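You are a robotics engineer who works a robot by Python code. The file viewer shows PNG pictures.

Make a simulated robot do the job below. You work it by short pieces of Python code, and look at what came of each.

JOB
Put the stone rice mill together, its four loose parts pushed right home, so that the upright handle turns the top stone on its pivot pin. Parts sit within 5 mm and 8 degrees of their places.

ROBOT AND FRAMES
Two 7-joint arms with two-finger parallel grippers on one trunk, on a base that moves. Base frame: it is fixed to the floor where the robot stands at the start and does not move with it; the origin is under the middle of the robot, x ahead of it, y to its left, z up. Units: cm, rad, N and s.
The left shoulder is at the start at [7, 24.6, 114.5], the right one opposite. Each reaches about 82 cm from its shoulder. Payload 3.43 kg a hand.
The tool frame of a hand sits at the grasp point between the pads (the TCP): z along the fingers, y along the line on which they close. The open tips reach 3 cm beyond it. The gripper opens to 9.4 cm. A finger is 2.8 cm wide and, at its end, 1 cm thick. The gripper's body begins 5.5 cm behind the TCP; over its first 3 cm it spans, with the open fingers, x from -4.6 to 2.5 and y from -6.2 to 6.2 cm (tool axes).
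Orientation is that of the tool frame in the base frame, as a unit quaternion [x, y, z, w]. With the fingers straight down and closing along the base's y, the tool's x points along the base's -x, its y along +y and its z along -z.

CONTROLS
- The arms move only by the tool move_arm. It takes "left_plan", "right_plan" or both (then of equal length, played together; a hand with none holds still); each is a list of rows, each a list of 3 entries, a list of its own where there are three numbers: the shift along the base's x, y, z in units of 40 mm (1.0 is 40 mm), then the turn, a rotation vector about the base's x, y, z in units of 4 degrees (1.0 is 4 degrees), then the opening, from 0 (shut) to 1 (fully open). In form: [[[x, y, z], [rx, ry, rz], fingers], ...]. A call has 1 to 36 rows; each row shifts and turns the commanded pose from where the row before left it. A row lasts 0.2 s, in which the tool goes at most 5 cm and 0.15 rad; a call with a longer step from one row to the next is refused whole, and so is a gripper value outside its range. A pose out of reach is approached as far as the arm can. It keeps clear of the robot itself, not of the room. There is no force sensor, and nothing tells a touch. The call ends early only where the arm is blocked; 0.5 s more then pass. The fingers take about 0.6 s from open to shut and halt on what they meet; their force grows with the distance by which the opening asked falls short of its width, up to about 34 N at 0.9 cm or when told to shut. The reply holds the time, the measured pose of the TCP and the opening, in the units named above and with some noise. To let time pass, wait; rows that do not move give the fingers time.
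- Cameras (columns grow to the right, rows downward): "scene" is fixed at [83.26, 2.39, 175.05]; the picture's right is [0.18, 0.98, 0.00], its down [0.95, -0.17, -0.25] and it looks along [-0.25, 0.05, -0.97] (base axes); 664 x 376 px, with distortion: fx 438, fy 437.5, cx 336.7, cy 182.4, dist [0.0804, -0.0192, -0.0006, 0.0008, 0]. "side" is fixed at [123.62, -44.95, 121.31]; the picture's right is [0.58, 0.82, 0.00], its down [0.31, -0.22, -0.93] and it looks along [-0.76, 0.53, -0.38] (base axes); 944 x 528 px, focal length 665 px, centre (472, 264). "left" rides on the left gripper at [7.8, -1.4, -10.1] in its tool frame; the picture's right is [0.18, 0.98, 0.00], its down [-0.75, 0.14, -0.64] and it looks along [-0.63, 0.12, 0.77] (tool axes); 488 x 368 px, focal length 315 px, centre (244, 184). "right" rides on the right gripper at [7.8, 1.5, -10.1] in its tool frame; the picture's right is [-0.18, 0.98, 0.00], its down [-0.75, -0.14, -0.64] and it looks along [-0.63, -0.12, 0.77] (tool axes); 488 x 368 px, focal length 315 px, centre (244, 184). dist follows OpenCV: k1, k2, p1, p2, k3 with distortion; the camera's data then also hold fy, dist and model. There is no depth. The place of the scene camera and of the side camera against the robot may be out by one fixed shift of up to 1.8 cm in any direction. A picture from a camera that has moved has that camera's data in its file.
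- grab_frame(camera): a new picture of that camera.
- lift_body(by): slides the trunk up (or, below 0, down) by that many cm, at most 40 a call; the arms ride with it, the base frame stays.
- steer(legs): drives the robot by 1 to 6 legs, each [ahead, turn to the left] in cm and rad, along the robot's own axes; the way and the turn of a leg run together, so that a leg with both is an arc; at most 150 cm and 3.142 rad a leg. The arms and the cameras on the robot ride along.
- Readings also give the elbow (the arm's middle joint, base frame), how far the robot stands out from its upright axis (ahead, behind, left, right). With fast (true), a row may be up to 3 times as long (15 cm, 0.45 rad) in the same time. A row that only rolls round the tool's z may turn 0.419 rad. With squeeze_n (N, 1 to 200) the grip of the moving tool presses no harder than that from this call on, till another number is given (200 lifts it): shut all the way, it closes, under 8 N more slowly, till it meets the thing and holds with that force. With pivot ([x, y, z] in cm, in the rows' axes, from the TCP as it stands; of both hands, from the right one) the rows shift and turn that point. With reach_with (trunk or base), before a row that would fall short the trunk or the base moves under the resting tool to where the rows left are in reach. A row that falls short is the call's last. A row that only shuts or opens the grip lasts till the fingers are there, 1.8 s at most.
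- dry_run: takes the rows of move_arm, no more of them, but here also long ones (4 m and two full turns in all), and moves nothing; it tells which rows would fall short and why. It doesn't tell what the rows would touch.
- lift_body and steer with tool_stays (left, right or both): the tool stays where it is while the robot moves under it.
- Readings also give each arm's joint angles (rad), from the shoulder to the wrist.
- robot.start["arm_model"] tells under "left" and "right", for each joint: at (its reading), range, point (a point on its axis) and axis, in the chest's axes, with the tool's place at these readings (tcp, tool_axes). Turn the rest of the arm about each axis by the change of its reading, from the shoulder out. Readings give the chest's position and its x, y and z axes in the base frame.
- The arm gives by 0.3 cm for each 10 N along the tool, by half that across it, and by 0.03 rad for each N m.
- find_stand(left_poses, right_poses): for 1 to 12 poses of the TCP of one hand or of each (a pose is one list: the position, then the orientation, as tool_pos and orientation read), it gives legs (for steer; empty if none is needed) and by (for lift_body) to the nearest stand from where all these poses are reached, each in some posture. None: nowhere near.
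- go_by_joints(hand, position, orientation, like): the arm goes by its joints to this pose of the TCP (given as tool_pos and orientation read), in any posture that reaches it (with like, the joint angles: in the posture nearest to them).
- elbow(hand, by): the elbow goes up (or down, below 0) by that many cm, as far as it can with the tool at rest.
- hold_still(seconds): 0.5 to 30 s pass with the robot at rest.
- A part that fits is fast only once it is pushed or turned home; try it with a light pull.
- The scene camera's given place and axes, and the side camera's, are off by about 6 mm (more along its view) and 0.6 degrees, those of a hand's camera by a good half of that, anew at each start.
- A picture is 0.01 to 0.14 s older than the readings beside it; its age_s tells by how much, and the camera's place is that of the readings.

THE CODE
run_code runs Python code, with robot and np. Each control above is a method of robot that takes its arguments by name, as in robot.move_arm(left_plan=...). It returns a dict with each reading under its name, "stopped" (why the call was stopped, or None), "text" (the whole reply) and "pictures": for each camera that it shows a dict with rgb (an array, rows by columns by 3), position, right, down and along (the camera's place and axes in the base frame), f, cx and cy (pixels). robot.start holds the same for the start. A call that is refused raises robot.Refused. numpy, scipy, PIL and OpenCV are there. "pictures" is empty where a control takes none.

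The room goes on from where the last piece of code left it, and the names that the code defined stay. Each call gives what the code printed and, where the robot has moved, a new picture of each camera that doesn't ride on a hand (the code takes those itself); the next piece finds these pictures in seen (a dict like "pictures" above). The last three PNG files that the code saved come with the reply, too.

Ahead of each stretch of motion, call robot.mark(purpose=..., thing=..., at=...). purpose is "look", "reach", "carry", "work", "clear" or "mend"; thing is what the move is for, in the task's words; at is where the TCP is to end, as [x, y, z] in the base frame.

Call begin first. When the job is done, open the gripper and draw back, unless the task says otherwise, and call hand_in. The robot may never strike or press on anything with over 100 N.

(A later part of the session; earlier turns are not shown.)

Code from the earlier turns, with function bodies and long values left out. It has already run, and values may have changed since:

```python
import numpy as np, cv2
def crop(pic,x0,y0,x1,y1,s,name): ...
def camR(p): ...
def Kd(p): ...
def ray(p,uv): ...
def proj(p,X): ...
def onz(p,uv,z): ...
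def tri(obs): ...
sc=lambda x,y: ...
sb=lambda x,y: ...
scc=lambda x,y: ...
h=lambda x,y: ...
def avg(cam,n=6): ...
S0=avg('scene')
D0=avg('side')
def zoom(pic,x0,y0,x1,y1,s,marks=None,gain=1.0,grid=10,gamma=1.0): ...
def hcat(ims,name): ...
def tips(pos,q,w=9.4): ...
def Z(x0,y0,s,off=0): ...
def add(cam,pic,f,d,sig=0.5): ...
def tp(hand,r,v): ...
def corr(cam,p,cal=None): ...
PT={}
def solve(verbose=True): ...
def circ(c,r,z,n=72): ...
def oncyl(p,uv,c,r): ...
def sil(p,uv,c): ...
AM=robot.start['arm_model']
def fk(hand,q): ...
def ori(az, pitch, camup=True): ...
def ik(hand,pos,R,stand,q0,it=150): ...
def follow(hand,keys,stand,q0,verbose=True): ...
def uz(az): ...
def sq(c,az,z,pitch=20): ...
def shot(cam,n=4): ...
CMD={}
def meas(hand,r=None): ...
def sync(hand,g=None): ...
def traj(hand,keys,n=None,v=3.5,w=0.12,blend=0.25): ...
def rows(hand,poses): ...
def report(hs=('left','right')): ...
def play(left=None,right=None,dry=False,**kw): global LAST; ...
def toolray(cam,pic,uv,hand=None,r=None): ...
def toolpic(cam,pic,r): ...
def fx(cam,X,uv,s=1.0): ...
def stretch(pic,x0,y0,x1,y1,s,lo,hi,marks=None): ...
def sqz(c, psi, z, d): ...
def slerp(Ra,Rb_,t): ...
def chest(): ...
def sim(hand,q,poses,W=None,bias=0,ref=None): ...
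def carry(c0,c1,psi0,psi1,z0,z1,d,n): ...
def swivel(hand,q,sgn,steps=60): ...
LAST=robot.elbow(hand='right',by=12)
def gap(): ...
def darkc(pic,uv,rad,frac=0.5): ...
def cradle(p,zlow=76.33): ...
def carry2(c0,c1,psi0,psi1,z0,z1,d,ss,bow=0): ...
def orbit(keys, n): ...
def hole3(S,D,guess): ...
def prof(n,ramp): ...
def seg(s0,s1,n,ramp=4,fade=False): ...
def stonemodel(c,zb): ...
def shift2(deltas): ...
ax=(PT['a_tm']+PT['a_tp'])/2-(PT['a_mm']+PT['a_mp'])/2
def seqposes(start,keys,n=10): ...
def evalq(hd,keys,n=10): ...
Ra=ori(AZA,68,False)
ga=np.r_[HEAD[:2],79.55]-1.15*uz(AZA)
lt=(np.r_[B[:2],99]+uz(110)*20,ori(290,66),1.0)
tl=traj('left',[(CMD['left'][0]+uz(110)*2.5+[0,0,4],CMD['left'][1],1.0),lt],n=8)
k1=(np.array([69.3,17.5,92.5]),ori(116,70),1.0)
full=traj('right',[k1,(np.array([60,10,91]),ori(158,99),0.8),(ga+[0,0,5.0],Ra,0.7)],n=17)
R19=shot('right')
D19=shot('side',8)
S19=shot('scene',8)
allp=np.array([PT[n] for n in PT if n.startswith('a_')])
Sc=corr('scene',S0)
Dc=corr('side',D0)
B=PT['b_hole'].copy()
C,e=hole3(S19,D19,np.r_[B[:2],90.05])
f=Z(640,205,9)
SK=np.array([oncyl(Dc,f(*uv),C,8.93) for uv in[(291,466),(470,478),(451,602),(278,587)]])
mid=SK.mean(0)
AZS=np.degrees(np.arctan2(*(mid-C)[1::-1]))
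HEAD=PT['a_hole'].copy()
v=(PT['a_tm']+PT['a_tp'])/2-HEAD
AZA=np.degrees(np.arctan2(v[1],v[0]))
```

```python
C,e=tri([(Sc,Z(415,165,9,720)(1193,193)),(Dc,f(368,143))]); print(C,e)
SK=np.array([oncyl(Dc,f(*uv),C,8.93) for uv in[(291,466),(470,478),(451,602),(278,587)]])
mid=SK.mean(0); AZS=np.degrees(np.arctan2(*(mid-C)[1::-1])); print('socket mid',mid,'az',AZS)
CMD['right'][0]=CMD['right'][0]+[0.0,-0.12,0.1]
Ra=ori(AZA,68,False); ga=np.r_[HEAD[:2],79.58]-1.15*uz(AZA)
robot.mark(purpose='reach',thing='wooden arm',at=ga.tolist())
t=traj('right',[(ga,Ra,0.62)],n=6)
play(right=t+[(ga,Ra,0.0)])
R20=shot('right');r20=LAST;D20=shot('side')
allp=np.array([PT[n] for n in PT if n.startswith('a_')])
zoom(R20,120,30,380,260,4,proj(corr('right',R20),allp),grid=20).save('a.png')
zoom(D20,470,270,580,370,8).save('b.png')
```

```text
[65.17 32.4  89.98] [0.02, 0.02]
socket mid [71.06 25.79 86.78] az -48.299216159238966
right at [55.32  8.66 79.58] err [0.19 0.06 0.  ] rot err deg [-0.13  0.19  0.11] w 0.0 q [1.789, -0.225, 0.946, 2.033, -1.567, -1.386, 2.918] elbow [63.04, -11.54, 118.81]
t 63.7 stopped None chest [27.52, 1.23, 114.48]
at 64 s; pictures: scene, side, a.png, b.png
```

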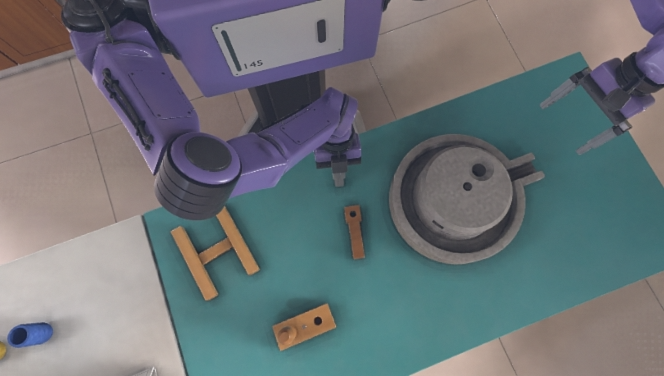

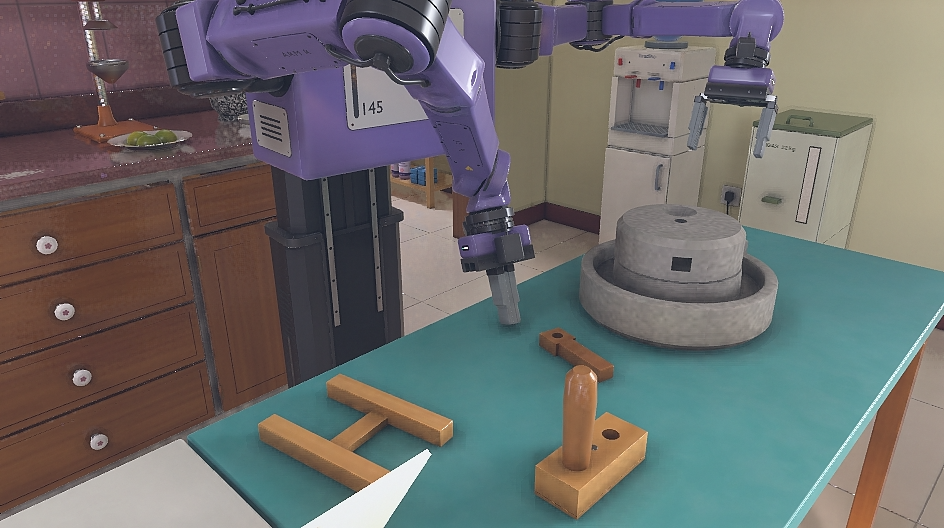

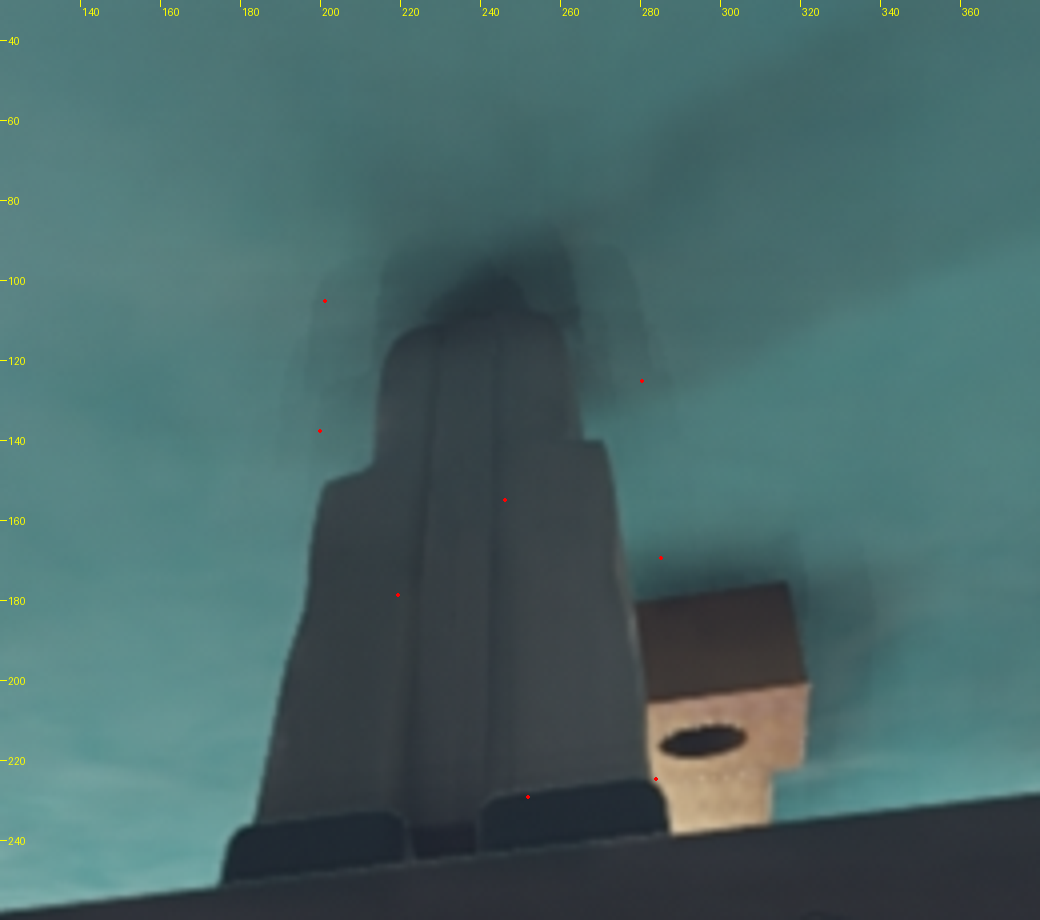

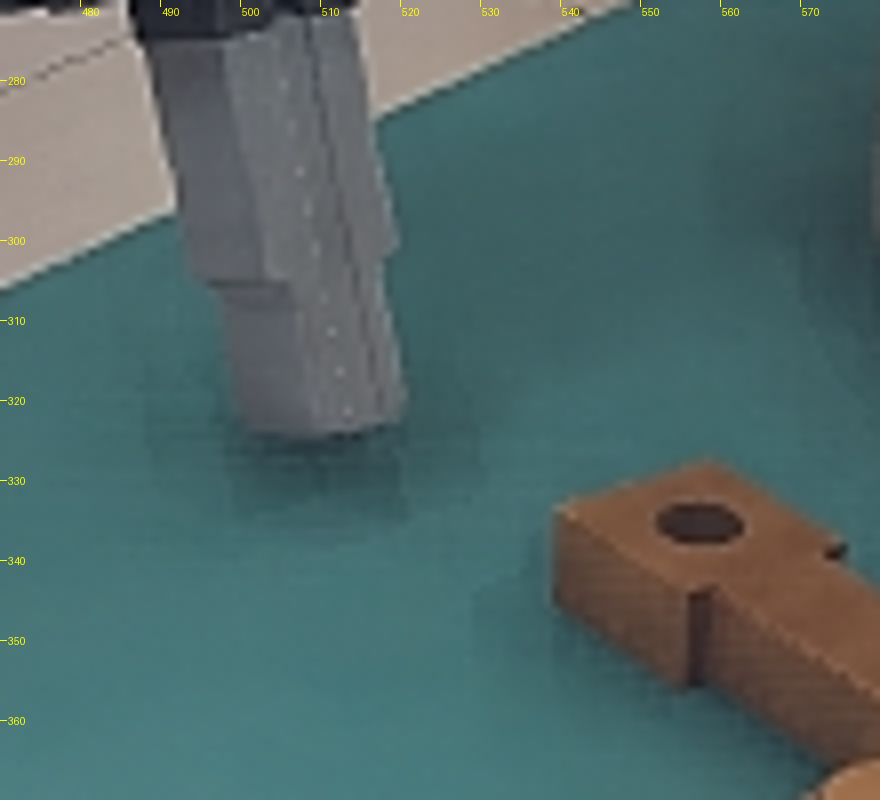

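```python
S20=shot('scene',8);D20=shot('side',8)
p,R=meas('right'); m=np.array([p+R.apply([x,y,z]) for x in(-1.41,1.41) for y in(-1,0,1) for z in(3,0.2)])
hcat([zoom(D20,485,285,625,390,7,proj(Dc,m)),zoom(S20,325,160,380,270,7,proj(Sc,m))],'a.png')
```

```text
at 64 s; pictures: a.png
```

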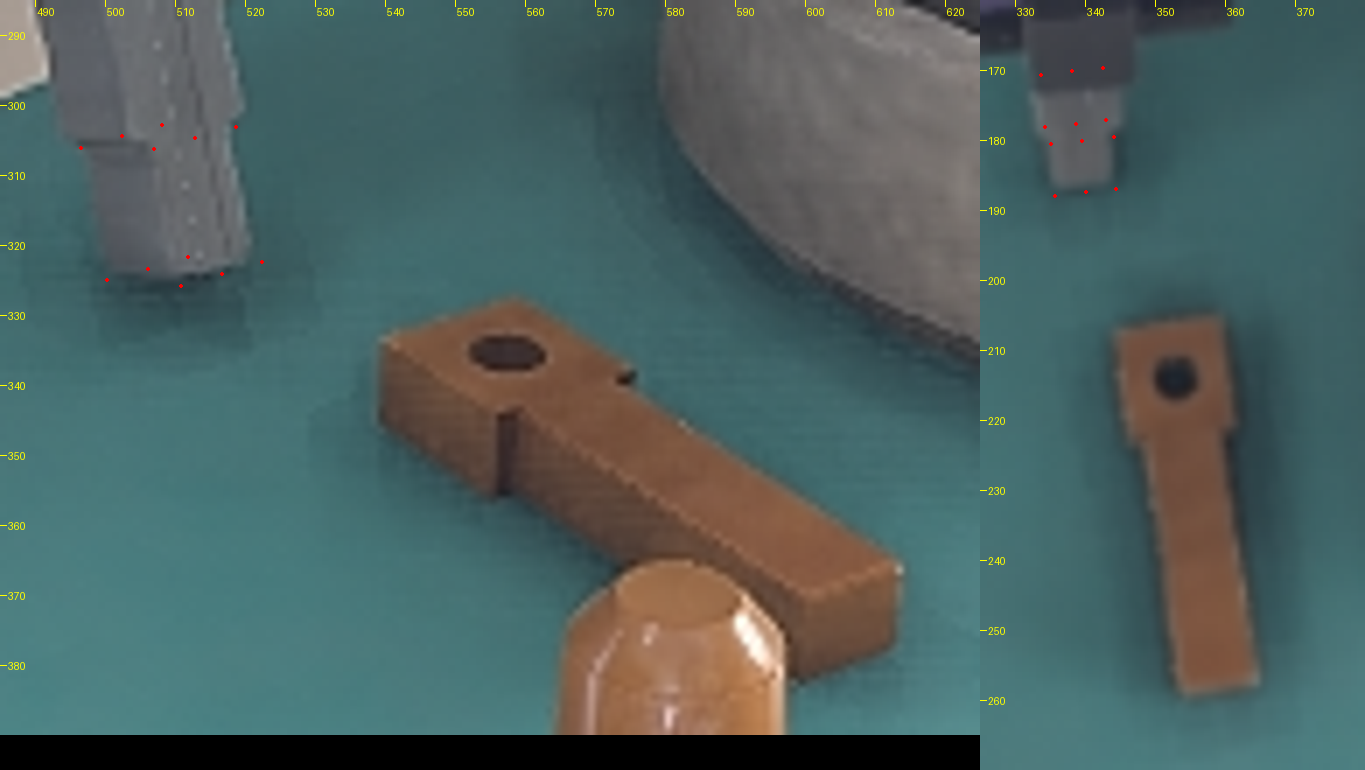

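```python
fs=Z(325,160,7,980); fd=Z(485,285,7)
new={'hole':((1175.5,378),(507.5,353.5)),'mm':((1113,328),(379,339)),'mp':((1223,316),(516,296)),'tp':((1259,681),(903,568)),'tm':((1178,692),(806,598))}
NA={}
for k,(a_,b_) in new.items():
    NA[k]=tri([(Sc,fs(*a_)),(Dc,fd(*b_))])[0]; print(k,NA[k])
HEAD=NA['hole'].copy(); v=(NA['tm']+NA['tp'])/2-HEAD; AZA=np.degrees(np.arctan2(v[1],v[0])); print(HEAD,AZA)
Ra=ori(AZA,68,False); ga=np.r_[HEAD[:2],79.55]-1.15*uz(AZA)
ua=uz(AZS)
ins0=(np.r_[C[:2],89.5]+ua*(8.93+9.64+1.15+1),ori(AZS+180,68,False)); ins1=(ins0[0]-ua*8,ins0[1])
ps=evalq('right',[(CMD['right'][0]+[1.5,0.3,3],Ra),(ga+[0,0,3],Ra),(ga,Ra),(ga+[1,-1,8],ori(15,68,False)),([74,8,90],ori(80,68,False)),ins0,ins1])
```

```text
hole [64.39 10.17 77.93]
mm [62.46  8.54 77.91]
mp [62.64 12.01 77.85]
tp [74.11 10.87 77.73]
tm [74.07  8.38 77.99]
[64.39 10.17 77.93] -3.202887228462079
   right 0 [ 1.85 -0.16  1.01  2.06 -1.5  -1.4   2.85] margin 0.09 minq6 1.39 err 0.0 elbow [ 63.37 -13.26 120.87]
   right 1 [ 1.82 -0.09  1.    1.9  -1.5  -1.35  2.61] margin 0.18 minq6 1.35 err 0.0 elbow [ 64.22 -15.32 119.88]
   right 2 [ 1.75 -0.12  0.95  1.85 -1.57 -1.32  2.63] margin 0.28 minq6 1.32 err 0.0 elbow [ 64.32 -14.53 117.85]
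   right 3 [ 1.9   0.09  1.07  2.05 -1.54 -1.28  2.24] margin 0.30 minq6 1.28 err 0.0 elbow [ 64.43 -20.4  122.65]
   right 4 [ 1.71  0.44  1.24  1.79 -1.23 -1.04  0.29] margin 0.46 minq6 1.00 err 0.0 elbow [ 64.6  -30.14 117.2 ]
   right 5 [ 1.47 -0.05  1.49  0.91 -0.76 -1.6  -0.84] margin 0.35 minq6 1.07 err 0.0 elbow [ 64.67 -15.76 111.28]
   right 6 [ 1.47 -0.18  1.47  0.93 -0.8  -1.52 -0.73] margin 0.22 minq6 1.52 err 0.0 elbow [ 63.58 -12.26 111.42]
at 64 s; pictures: none, as the robot has not moved
```

```python
CMD['right'][0]=CMD['right'][0]+[0.08,0.03,0.0]
robot.mark(purpose='mend',thing='wooden arm',at=ga.tolist())
t=traj('right',[(CMD['right'][0]+[2.5,0.7,2.8],Ra,0.55),(ga+[-0.8,0,2.8],Ra,0.62),(ga,Ra,0.62)],n=10)
t=[(p_,R_0,0.62) for p_,R_0,_ in t]
play(right=t)
R21=shot('right');r21=LAST;D21=shot('side')
allp=np.array(list(NA.values()))
p,R=meas('right'); m=np.array([p+R.apply([x,y,3]) for x in(-1.41,1.41) for y in(-2.9,2.9)])
zoom(R21,120,30,380,260,4,proj(corr('right',R21),allp),grid=20).save('a.png')
zoom(D21,505,285,625,390,8,proj(Dc,m)).save('b.png')
```

```text
right at [63.37 10.19 79.56] err [ 0.13 -0.04  0.01] rot err deg [-0.1   0.21  0.15] w 5.86 q [1.754, -0.124, 0.941, 1.852, -1.569, -1.309, 2.623] elbow [64.36, -14.62, 118.17]
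t 66.2 stopped None chest [27.65, 1.23, 114.67]
at 66 s; pictures: scene, side, a.png, b.png
```

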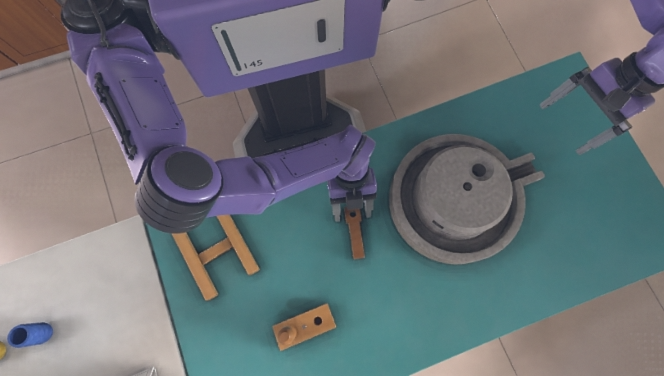

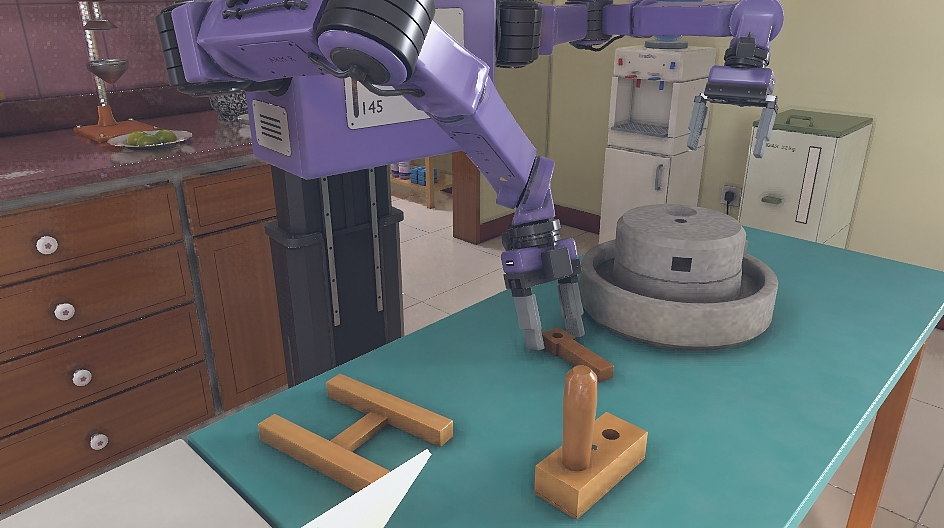

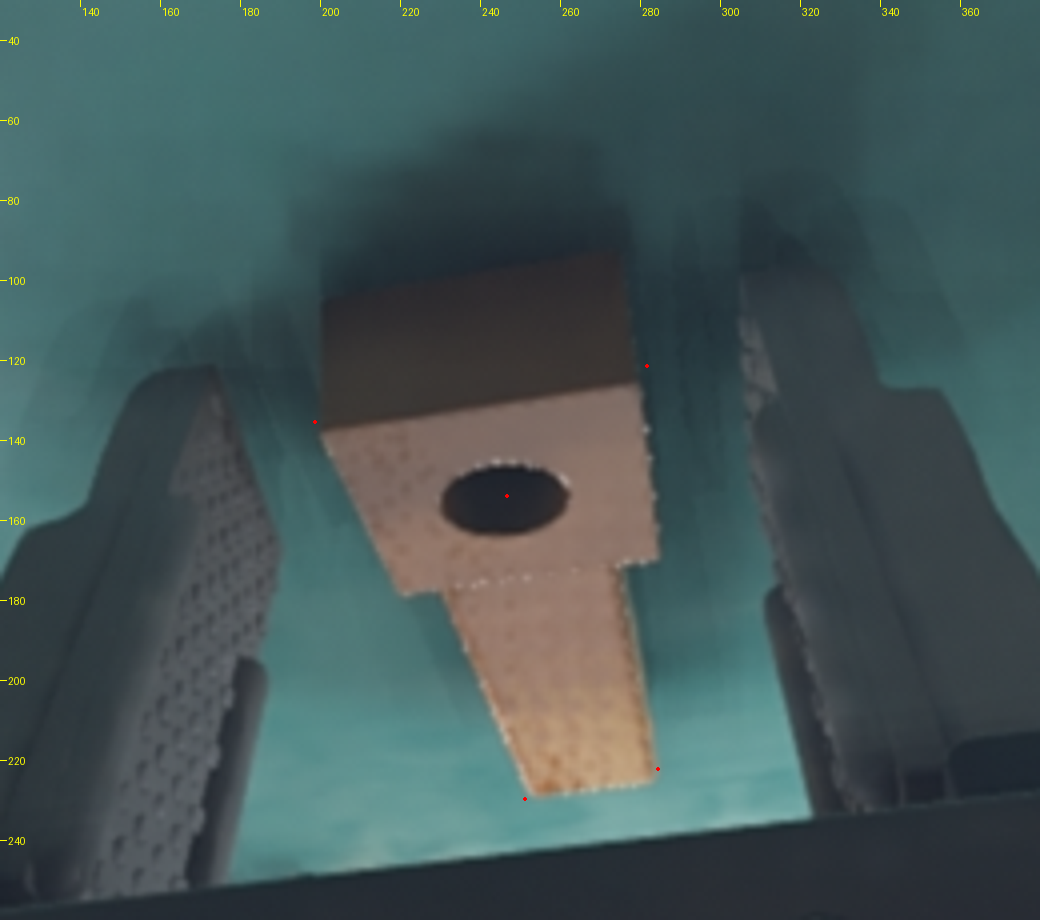

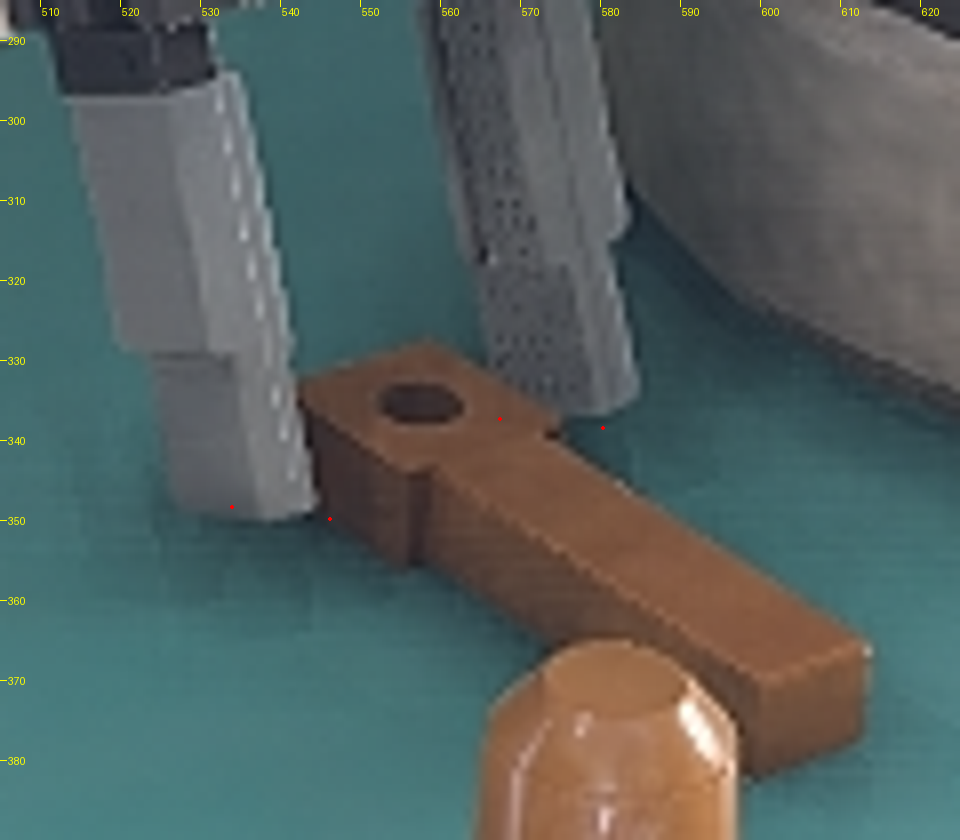

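```python
robot.mark(purpose='reach',thing='wooden arm',at=ga.tolist())
play(right=[(ga,Ra,0.0)],squeeze_n=7)
R22=shot('right');r22=LAST;D22=shot('side')
zoom(R22,120,30,380,260,4,proj(corr('right',R22),allp),grid=20).save('a.png')
zoom(D22,505,285,625,390,8).save('b.png')
```

```text
right at [63.38 10.19 79.58] err [ 0.14 -0.04  0.03] rot err deg [-0.21  0.22  0.13] w 3.39 q [1.756, -0.124, 0.941, 1.852, -1.566, -1.309, 2.621] elbow [64.36, -14.62, 118.17]
t 68.1 stopped None chest [27.65, 1.23, 114.67]
at 68 s; pictures: scene, side, a.png, b.png
```

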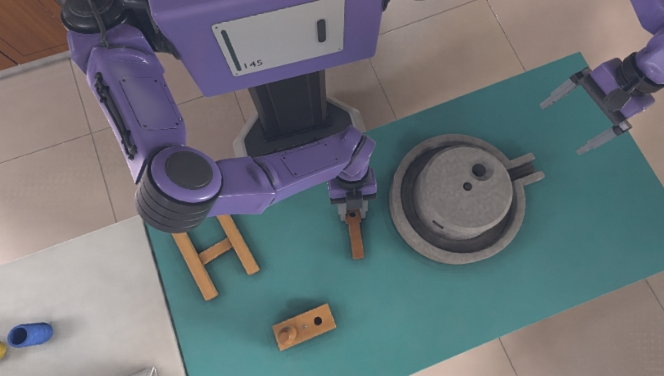

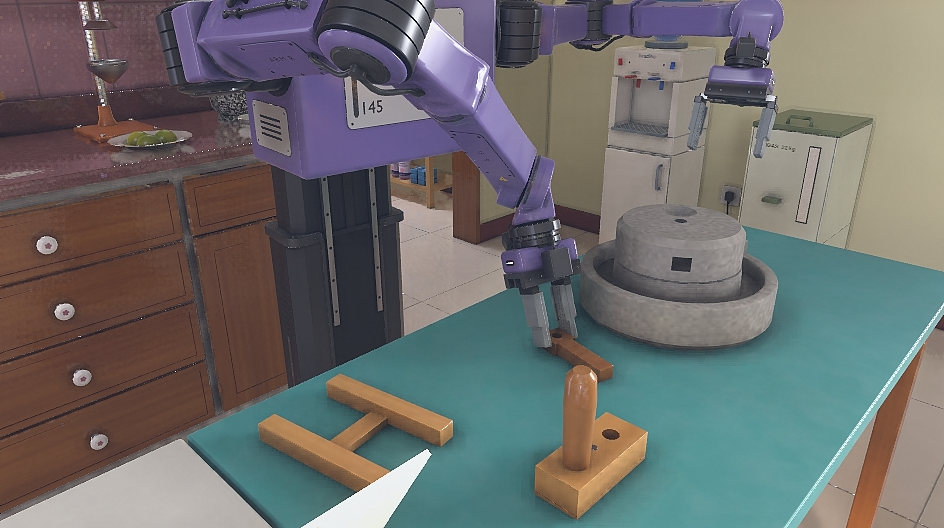

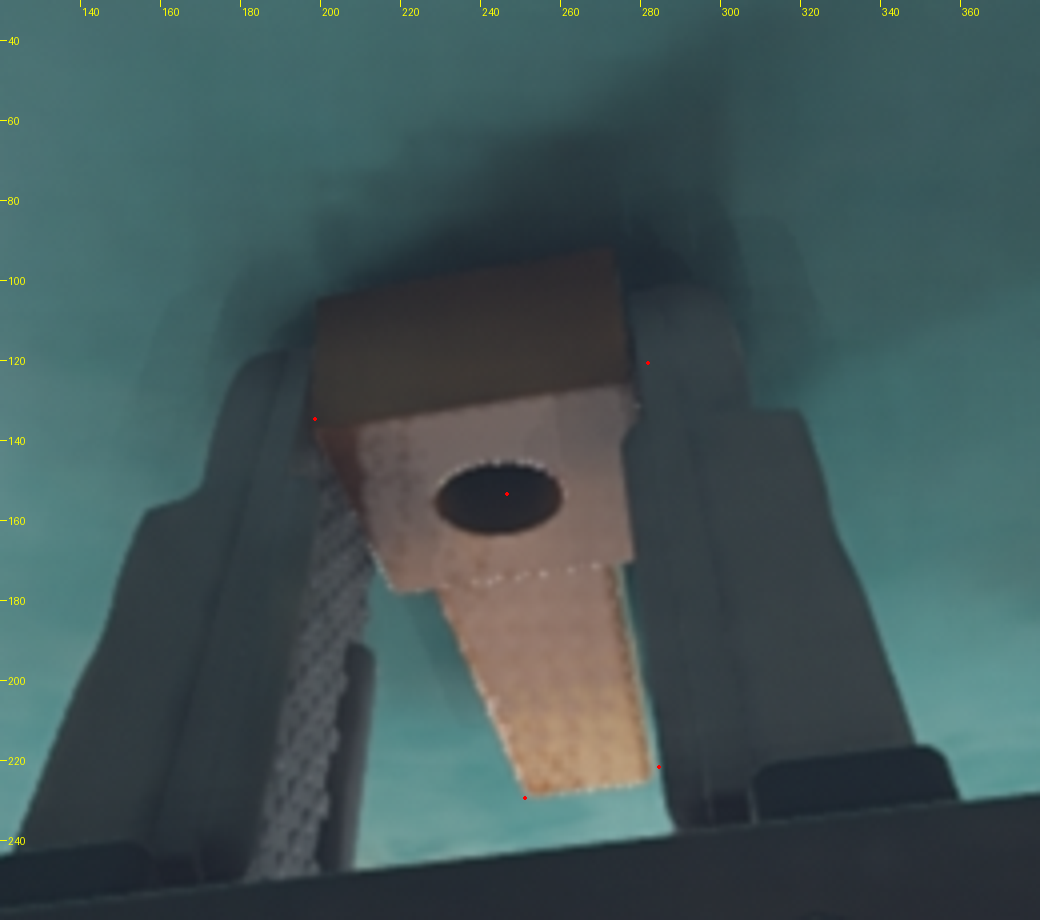

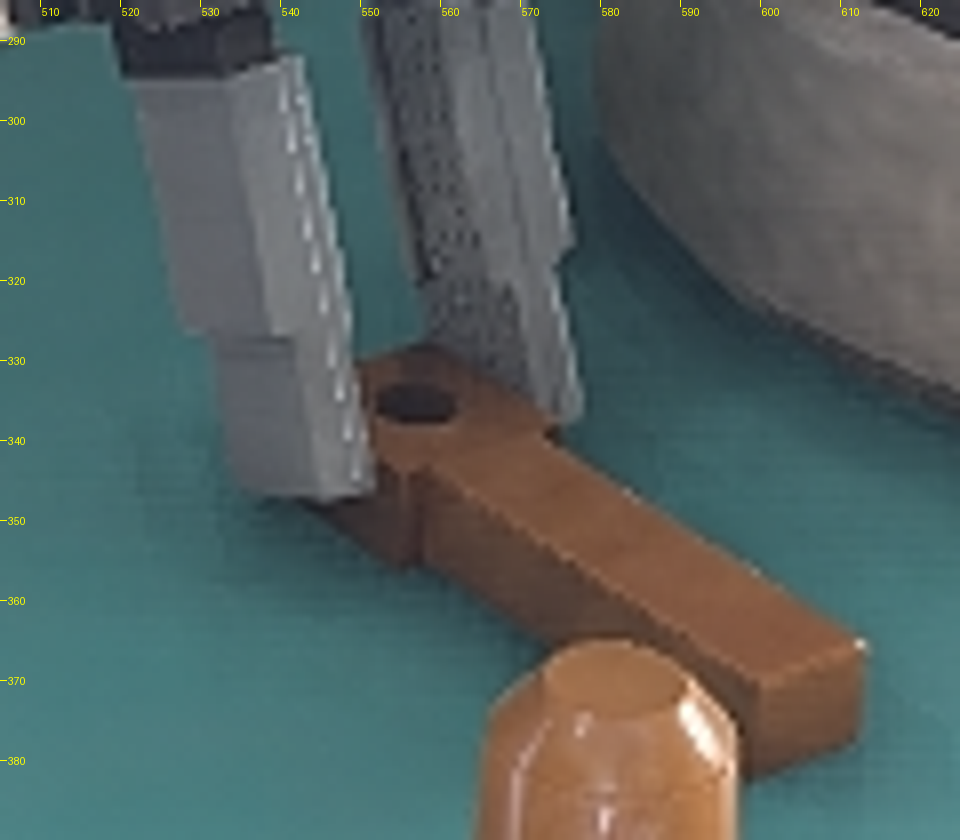

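```python
play(right=[(ga,Ra,0.0)],squeeze_n=26)
R23=shot('right');r23=LAST
zoom(R23,120,30,380,260,4,proj(corr('right',R23),allp),grid=20).save('a.png')
```

```text
right at [63.38 10.19 79.58] err [ 0.14 -0.04  0.03] rot err deg [-0.19  0.33  0.01] w 3.35 q [1.756, -0.124, 0.941, 1.85, -1.566, -1.307, 2.62] elbow [64.36, -14.62, 118.17]
t 68.6 stopped None chest [27.65, 1.23, 114.67]
at 69 s; pictures: scene, side, a.png
```

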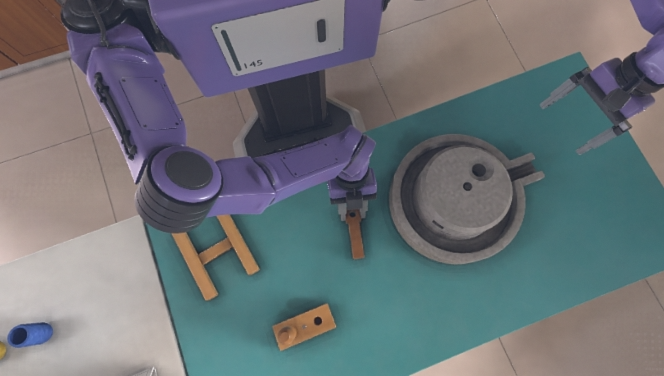

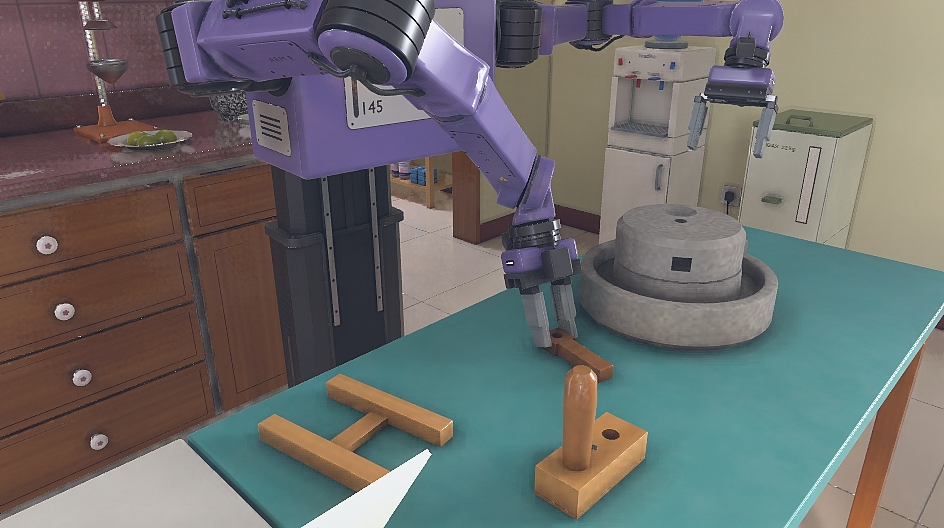

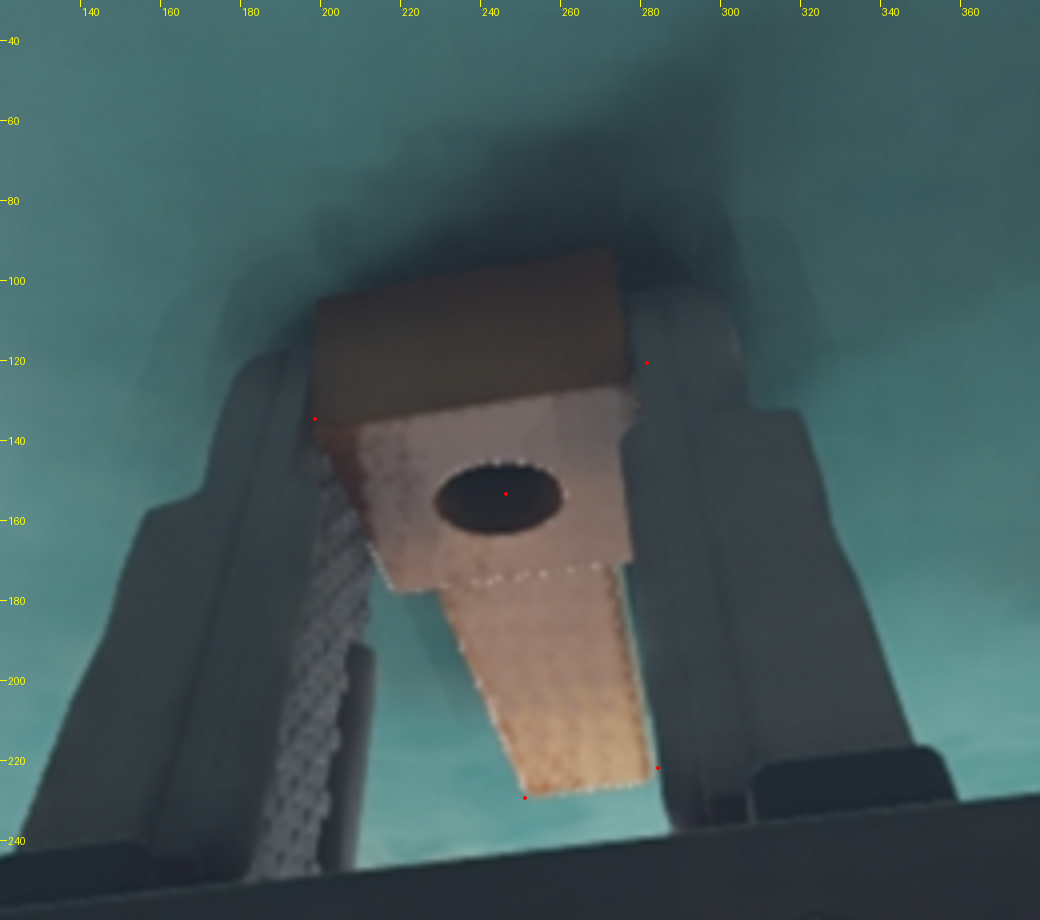

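```python
fz=Z(120,30,4); Rc=corr('right',R23)
E=np.array([onz(Rc,fz(*uv),77.9) for uv in[(528,798),(651,781)]]); Hh=onz(Rc,fz(499,499),77.9); print(E,Hh,np.linalg.norm(E[0]-E[1]))
CMD['right'][0]=CMD['right'][0]+[0.05,-0.03,0.0]
p=CMD['right'][0]; endc=E.mean(0)-[0,0,0.94]
END_T=Ra.inv().apply(endc-p); HOLE_T=Ra.inv().apply(Hh-p); print(END_T,HOLE_T)
v=E.mean(0)-Hh; print('az in hand',np.degrees(np.arctan2(v[1],v[0]))-AZA)
Ri=ori(AZS+180,68,False); ua=uz(AZS)
mouth=np.r_[C[:2],86.78]+ua*8.85
pi0=mouth+ua*0.8-Ri.apply(END_T); print(pi0)
robot.mark(purpose='carry',thing='wooden arm',at=(pi0-ua*5).tolist())
t=traj('right',[(p+[0.5,-0.5,5],ori(AZA+4,68,False),0),(np.array([73,7.5,89.5]),ori(62,68,False),0),(pi0+ua*2.5+[0,0,0.2],ori(AZS+174,68,False),0),(pi0,Ri,0)],n=26)
Q=sim('right',LAST['right_joint angles'],t); rg=np.array(AM['right']['range']); print('margin',np.minimum(Q-rg[:,0],rg[:,1]-Q).min(),np.abs(np.diff(Q,axis=0)).max())
print('min r of tenon end',min(np.linalg.norm((a_+b_.apply(END_T)-C)[:2]) for a_,b_,_ in t), max((t[i+1][1]*t[i][1].inv()).magnitude() for i in range(len(t)-1)))
play(right=t)
R24=shot('right',6);r24=LAST;D24=shot('side',6);S24=shot('scene',6)
zoom(R24,170,120,350,260,7,proj(corr('right',R24),SK),grid=20).save('a.png')
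hcat([zoom(D24,650,235,730,315,9),zoom(S24,405,200,465,270,9)],'b.png')
```

```text
[[74.31  8.4  77.9 ]
 [74.27 10.7  77.9 ]] [64.51 10.06 77.9 ] 2.297768931668794
[-9.25 -0.04  6.53] [-0.52 -0.08  1.99]
az in hand 0.23751747648601995
[78.9  16.94 89.37]
margin 0.2840781827867043 0.19668943484802393
min r of tenon end 9.650000000000007 0.10686236667293553
right at [78.73 16.94 89.43] err [-0.17  0.    0.06] rot err deg [ 0.09 -0.31 -0.09] w 3.35 q [1.478, -0.054, 1.475, 0.916, -0.752, -1.58, -0.84] elbow [64.74, -15.9, 111.24]
t 74.5 stopped None chest [27.63, 1.24, 114.38]
at 74 s; pictures: scene, side, a.png, b.png
```

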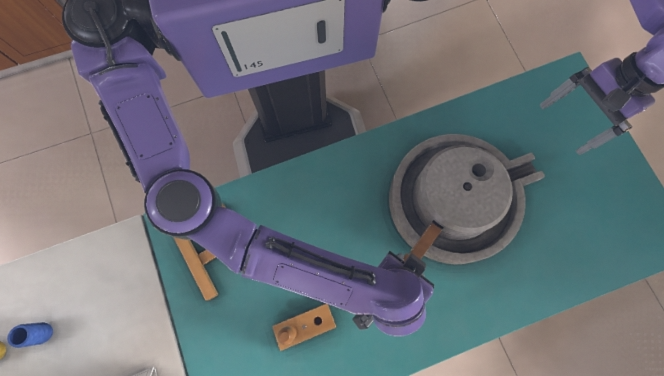

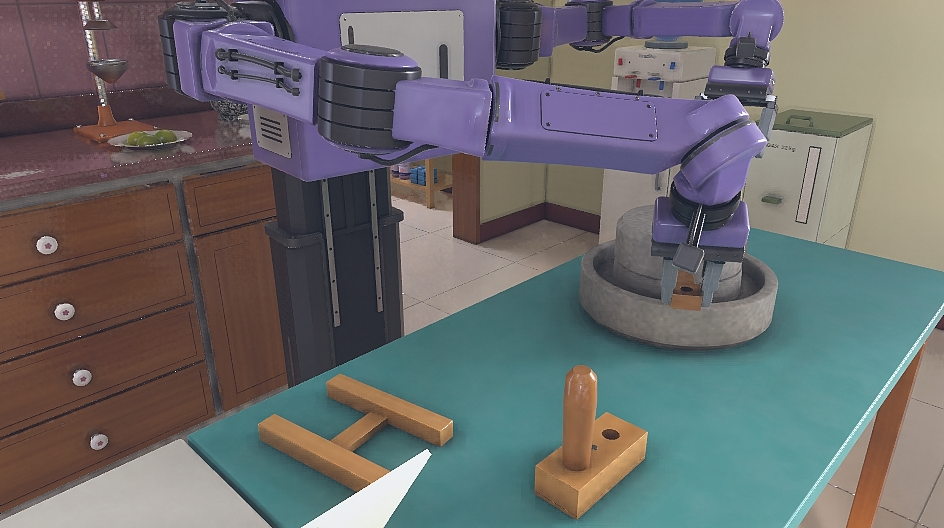

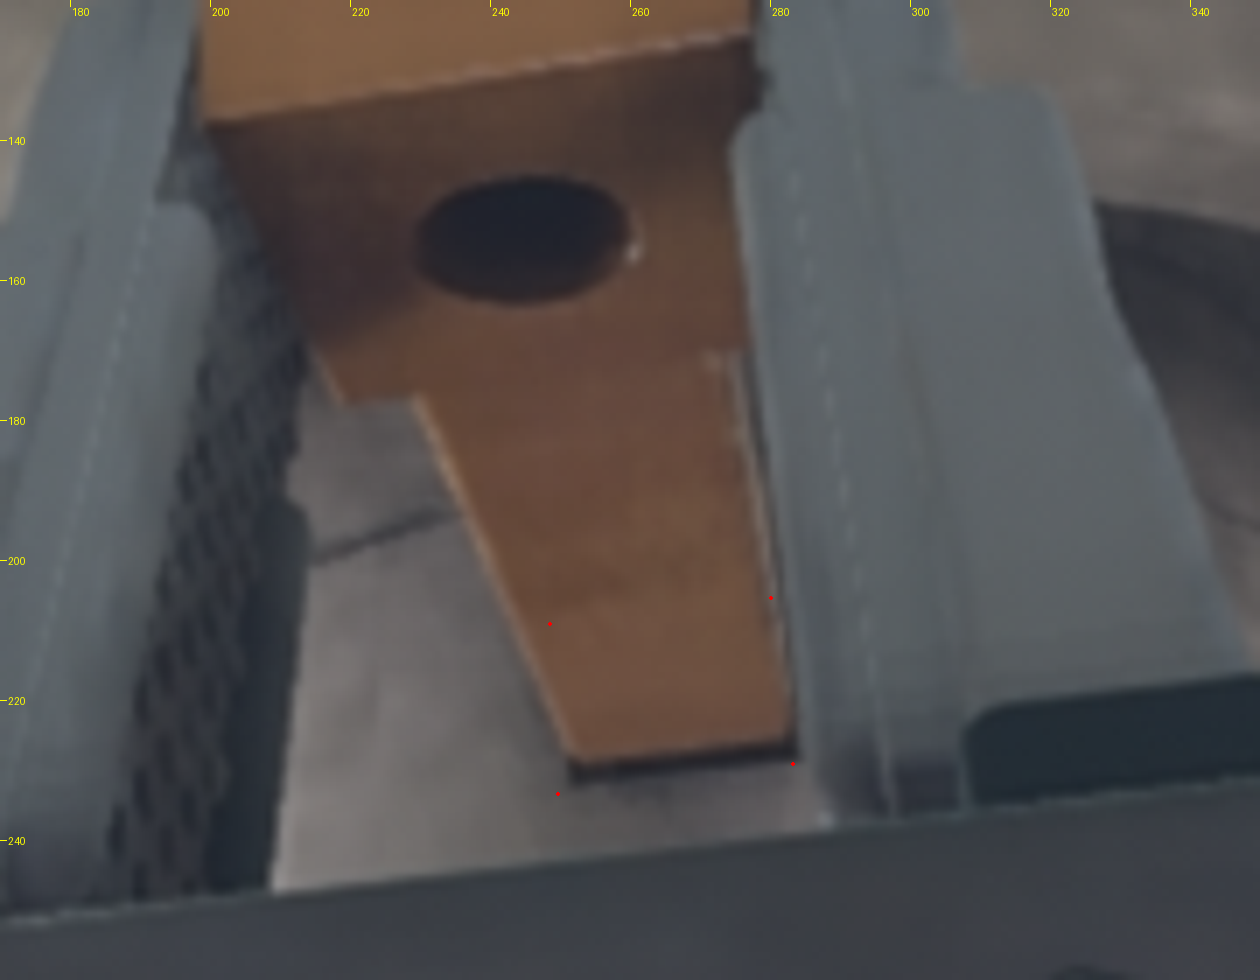

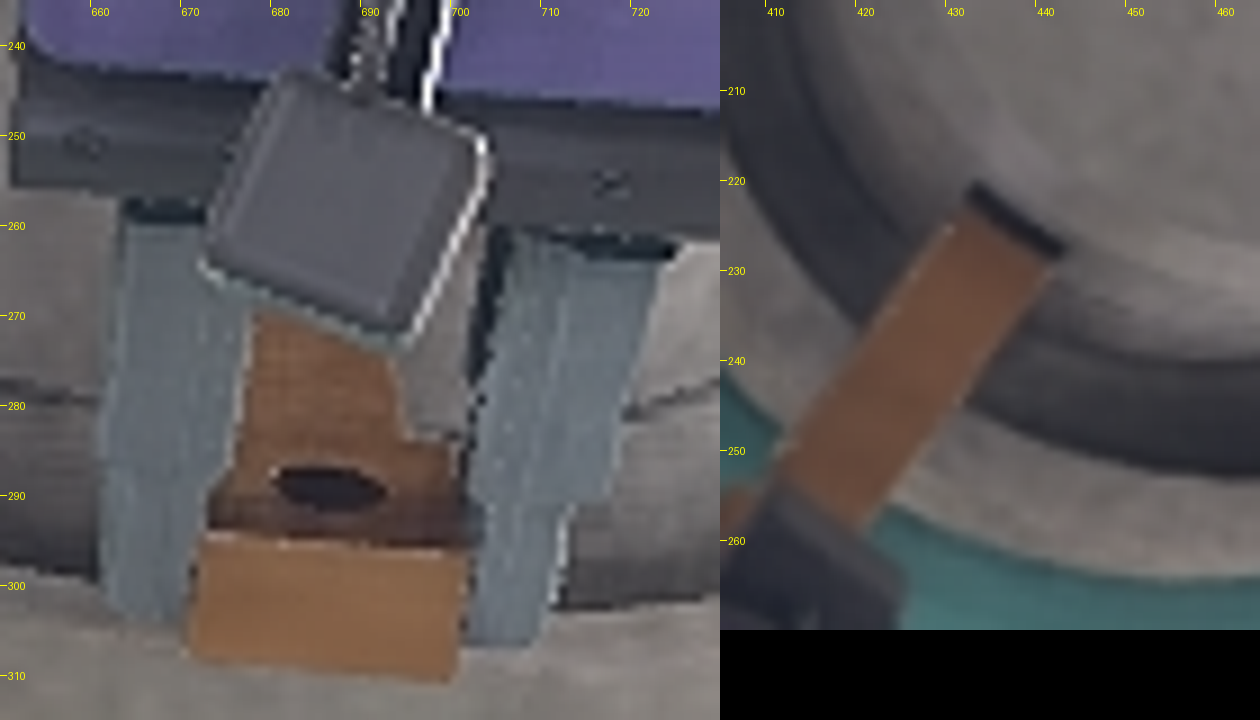

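```python
Rc=corr('right',R24); la_=np.cross([0,0,1],ua)
def loc(X): d=np.array(X)-C; return np.array([d@ua,d@la_,X[2]])
def onplane(p,uv,rr):
    o,v=ray(p,uv); t=(rr-(o-C)@ua)/(v@ua); return o+t*v
hcat([zoom(R24,243,218,293,240,24,grid=5,gain=1.6)],'a.png'); zoom(S24,420,212,452,244,26,grid=5,gain=1.5).save('b.png')
fz=Z(170,120,7); fs=Z(405,200,9,720)
for nm,uv in[('sockL',(569,786)),('sockR',(801,759))]: print(nm,loc(onplane(Rc,fz(*uv),8.85)))
for g in(0.4,0.6):
    for nm,uv in[('tenL',(569,764)),('tenR',(792,737))]: print(g,nm,loc(onplane(Rc,fz(*uv),8.85+g)))
for nm,uv in[('sockL',(975,182)),('sockR',(1068,248)),('tenL',(966,203)),('tenR',(1055,262)),('shaftL',(770,480)),('shaftR',(862,535))]: print('scene',nm,loc(onz(Sc,fs(*uv),87.76)))
p,R=meas('right'); print('model end',loc(p+R.apply(END_T)),'hole',loc(p+R.apply(HOLE_T)))
fd=Z(650,235,9); print('side hole',loc(onplane(Dc,fd(328,489),19.0)), [loc(onplane(Dc,fd(*uv),20.75)) for uv in[(203,535),(470,552),(186,660),(457,684)]])
```

```text
sockL [ 8.85  1.15 87.71]
sockR [ 8.85 -1.36 87.71]
0.4 tenL [ 9.25  1.08 87.61]
0.4 tenR [ 9.25 -1.3  87.6 ]
0.6 tenL [ 9.45  1.06 87.68]
0.6 tenR [ 9.45 -1.31 87.67]
scene sockL [ 9.   -1.3  87.76]
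scene sockR [ 8.96  1.12 87.76]
scene tenL [ 9.51 -1.19 87.76]
scene tenR [ 9.39  1.07 87.76]
scene shaftL [17.06 -1.08 87.76]
scene shaftR [16.8   1.13 87.76]
model end [ 9.54 -0.1  86.81] hole [19.34 -0.07 87.78]
side hole [19.   -0.02 87.63] [array([20.75, -1.69, 87.57]), array([20.75,  1.64, 87.68]), array([20.75, -1.71, 85.75]), array([20.75,  1.72, 85.78])]
at 74 s; pictures: a.png, b.png
```

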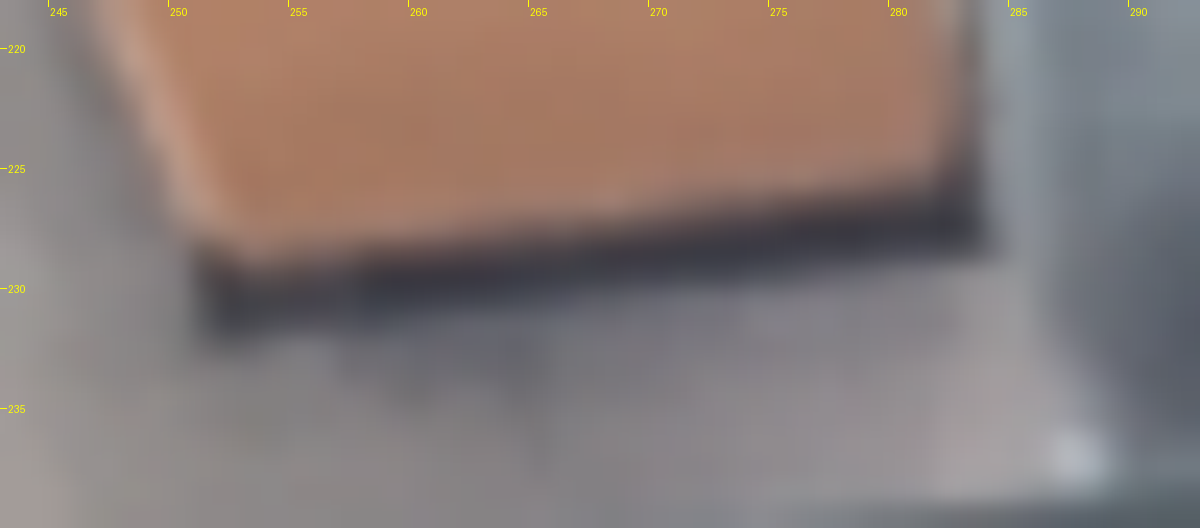

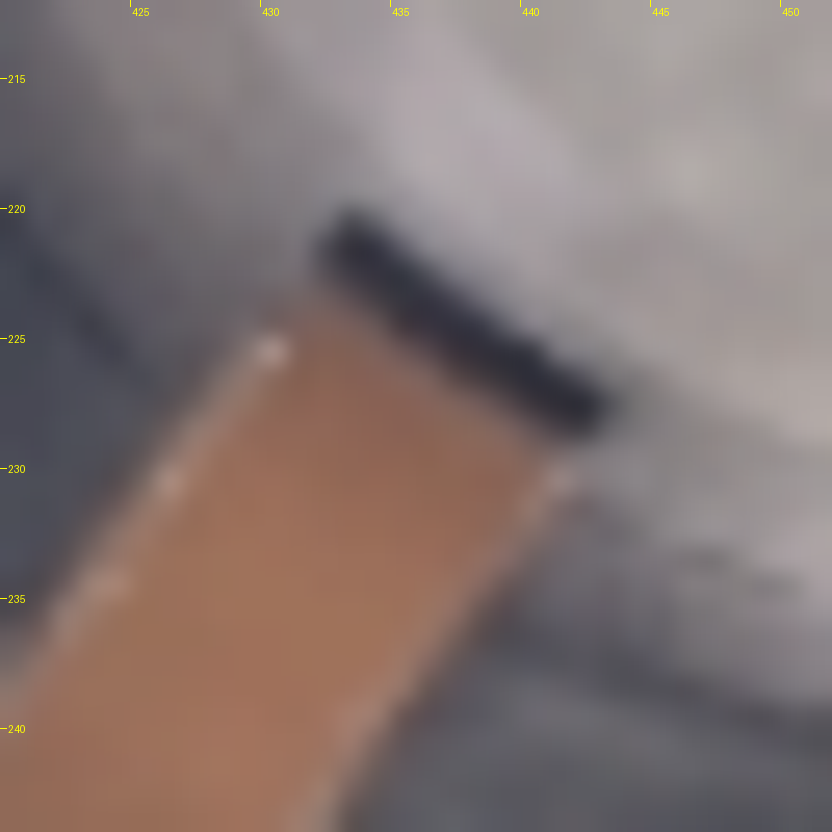

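```python
pA=pi0+[0,0,0.03]-ua*1.1
robot.mark(purpose='work',thing='wooden arm',at=(pi0-ua*5).tolist())
play(right=traj('right',[(pA,Ri,0)],n=5))
R25=shot('right',6);S25=shot('scene',6)
print(loc(meas('right')[0]),loc(CMD['right'][0]))
zoom(R25,170,120,350,260,7,grid=20).save('a.png'); zoom(S25,405,200,465,270,9).save('b.png')
```

```text
right at [78.11 17.79 89.49] err [-0.06  0.03  0.09] rot err deg [ 0.09 -0.31 -0.09] w 3.35 q [1.484, -0.065, 1.468, 0.93, -0.756, -1.562, -0.822] elbow [64.61, -15.59, 111.56]
t 75.7 stopped None chest [27.64, 1.25, 114.38]
[19.51 -0.06 89.49] [19.57 -0.04 89.4 ]
at 76 s; pictures: scene, side, a.png, b.png
```

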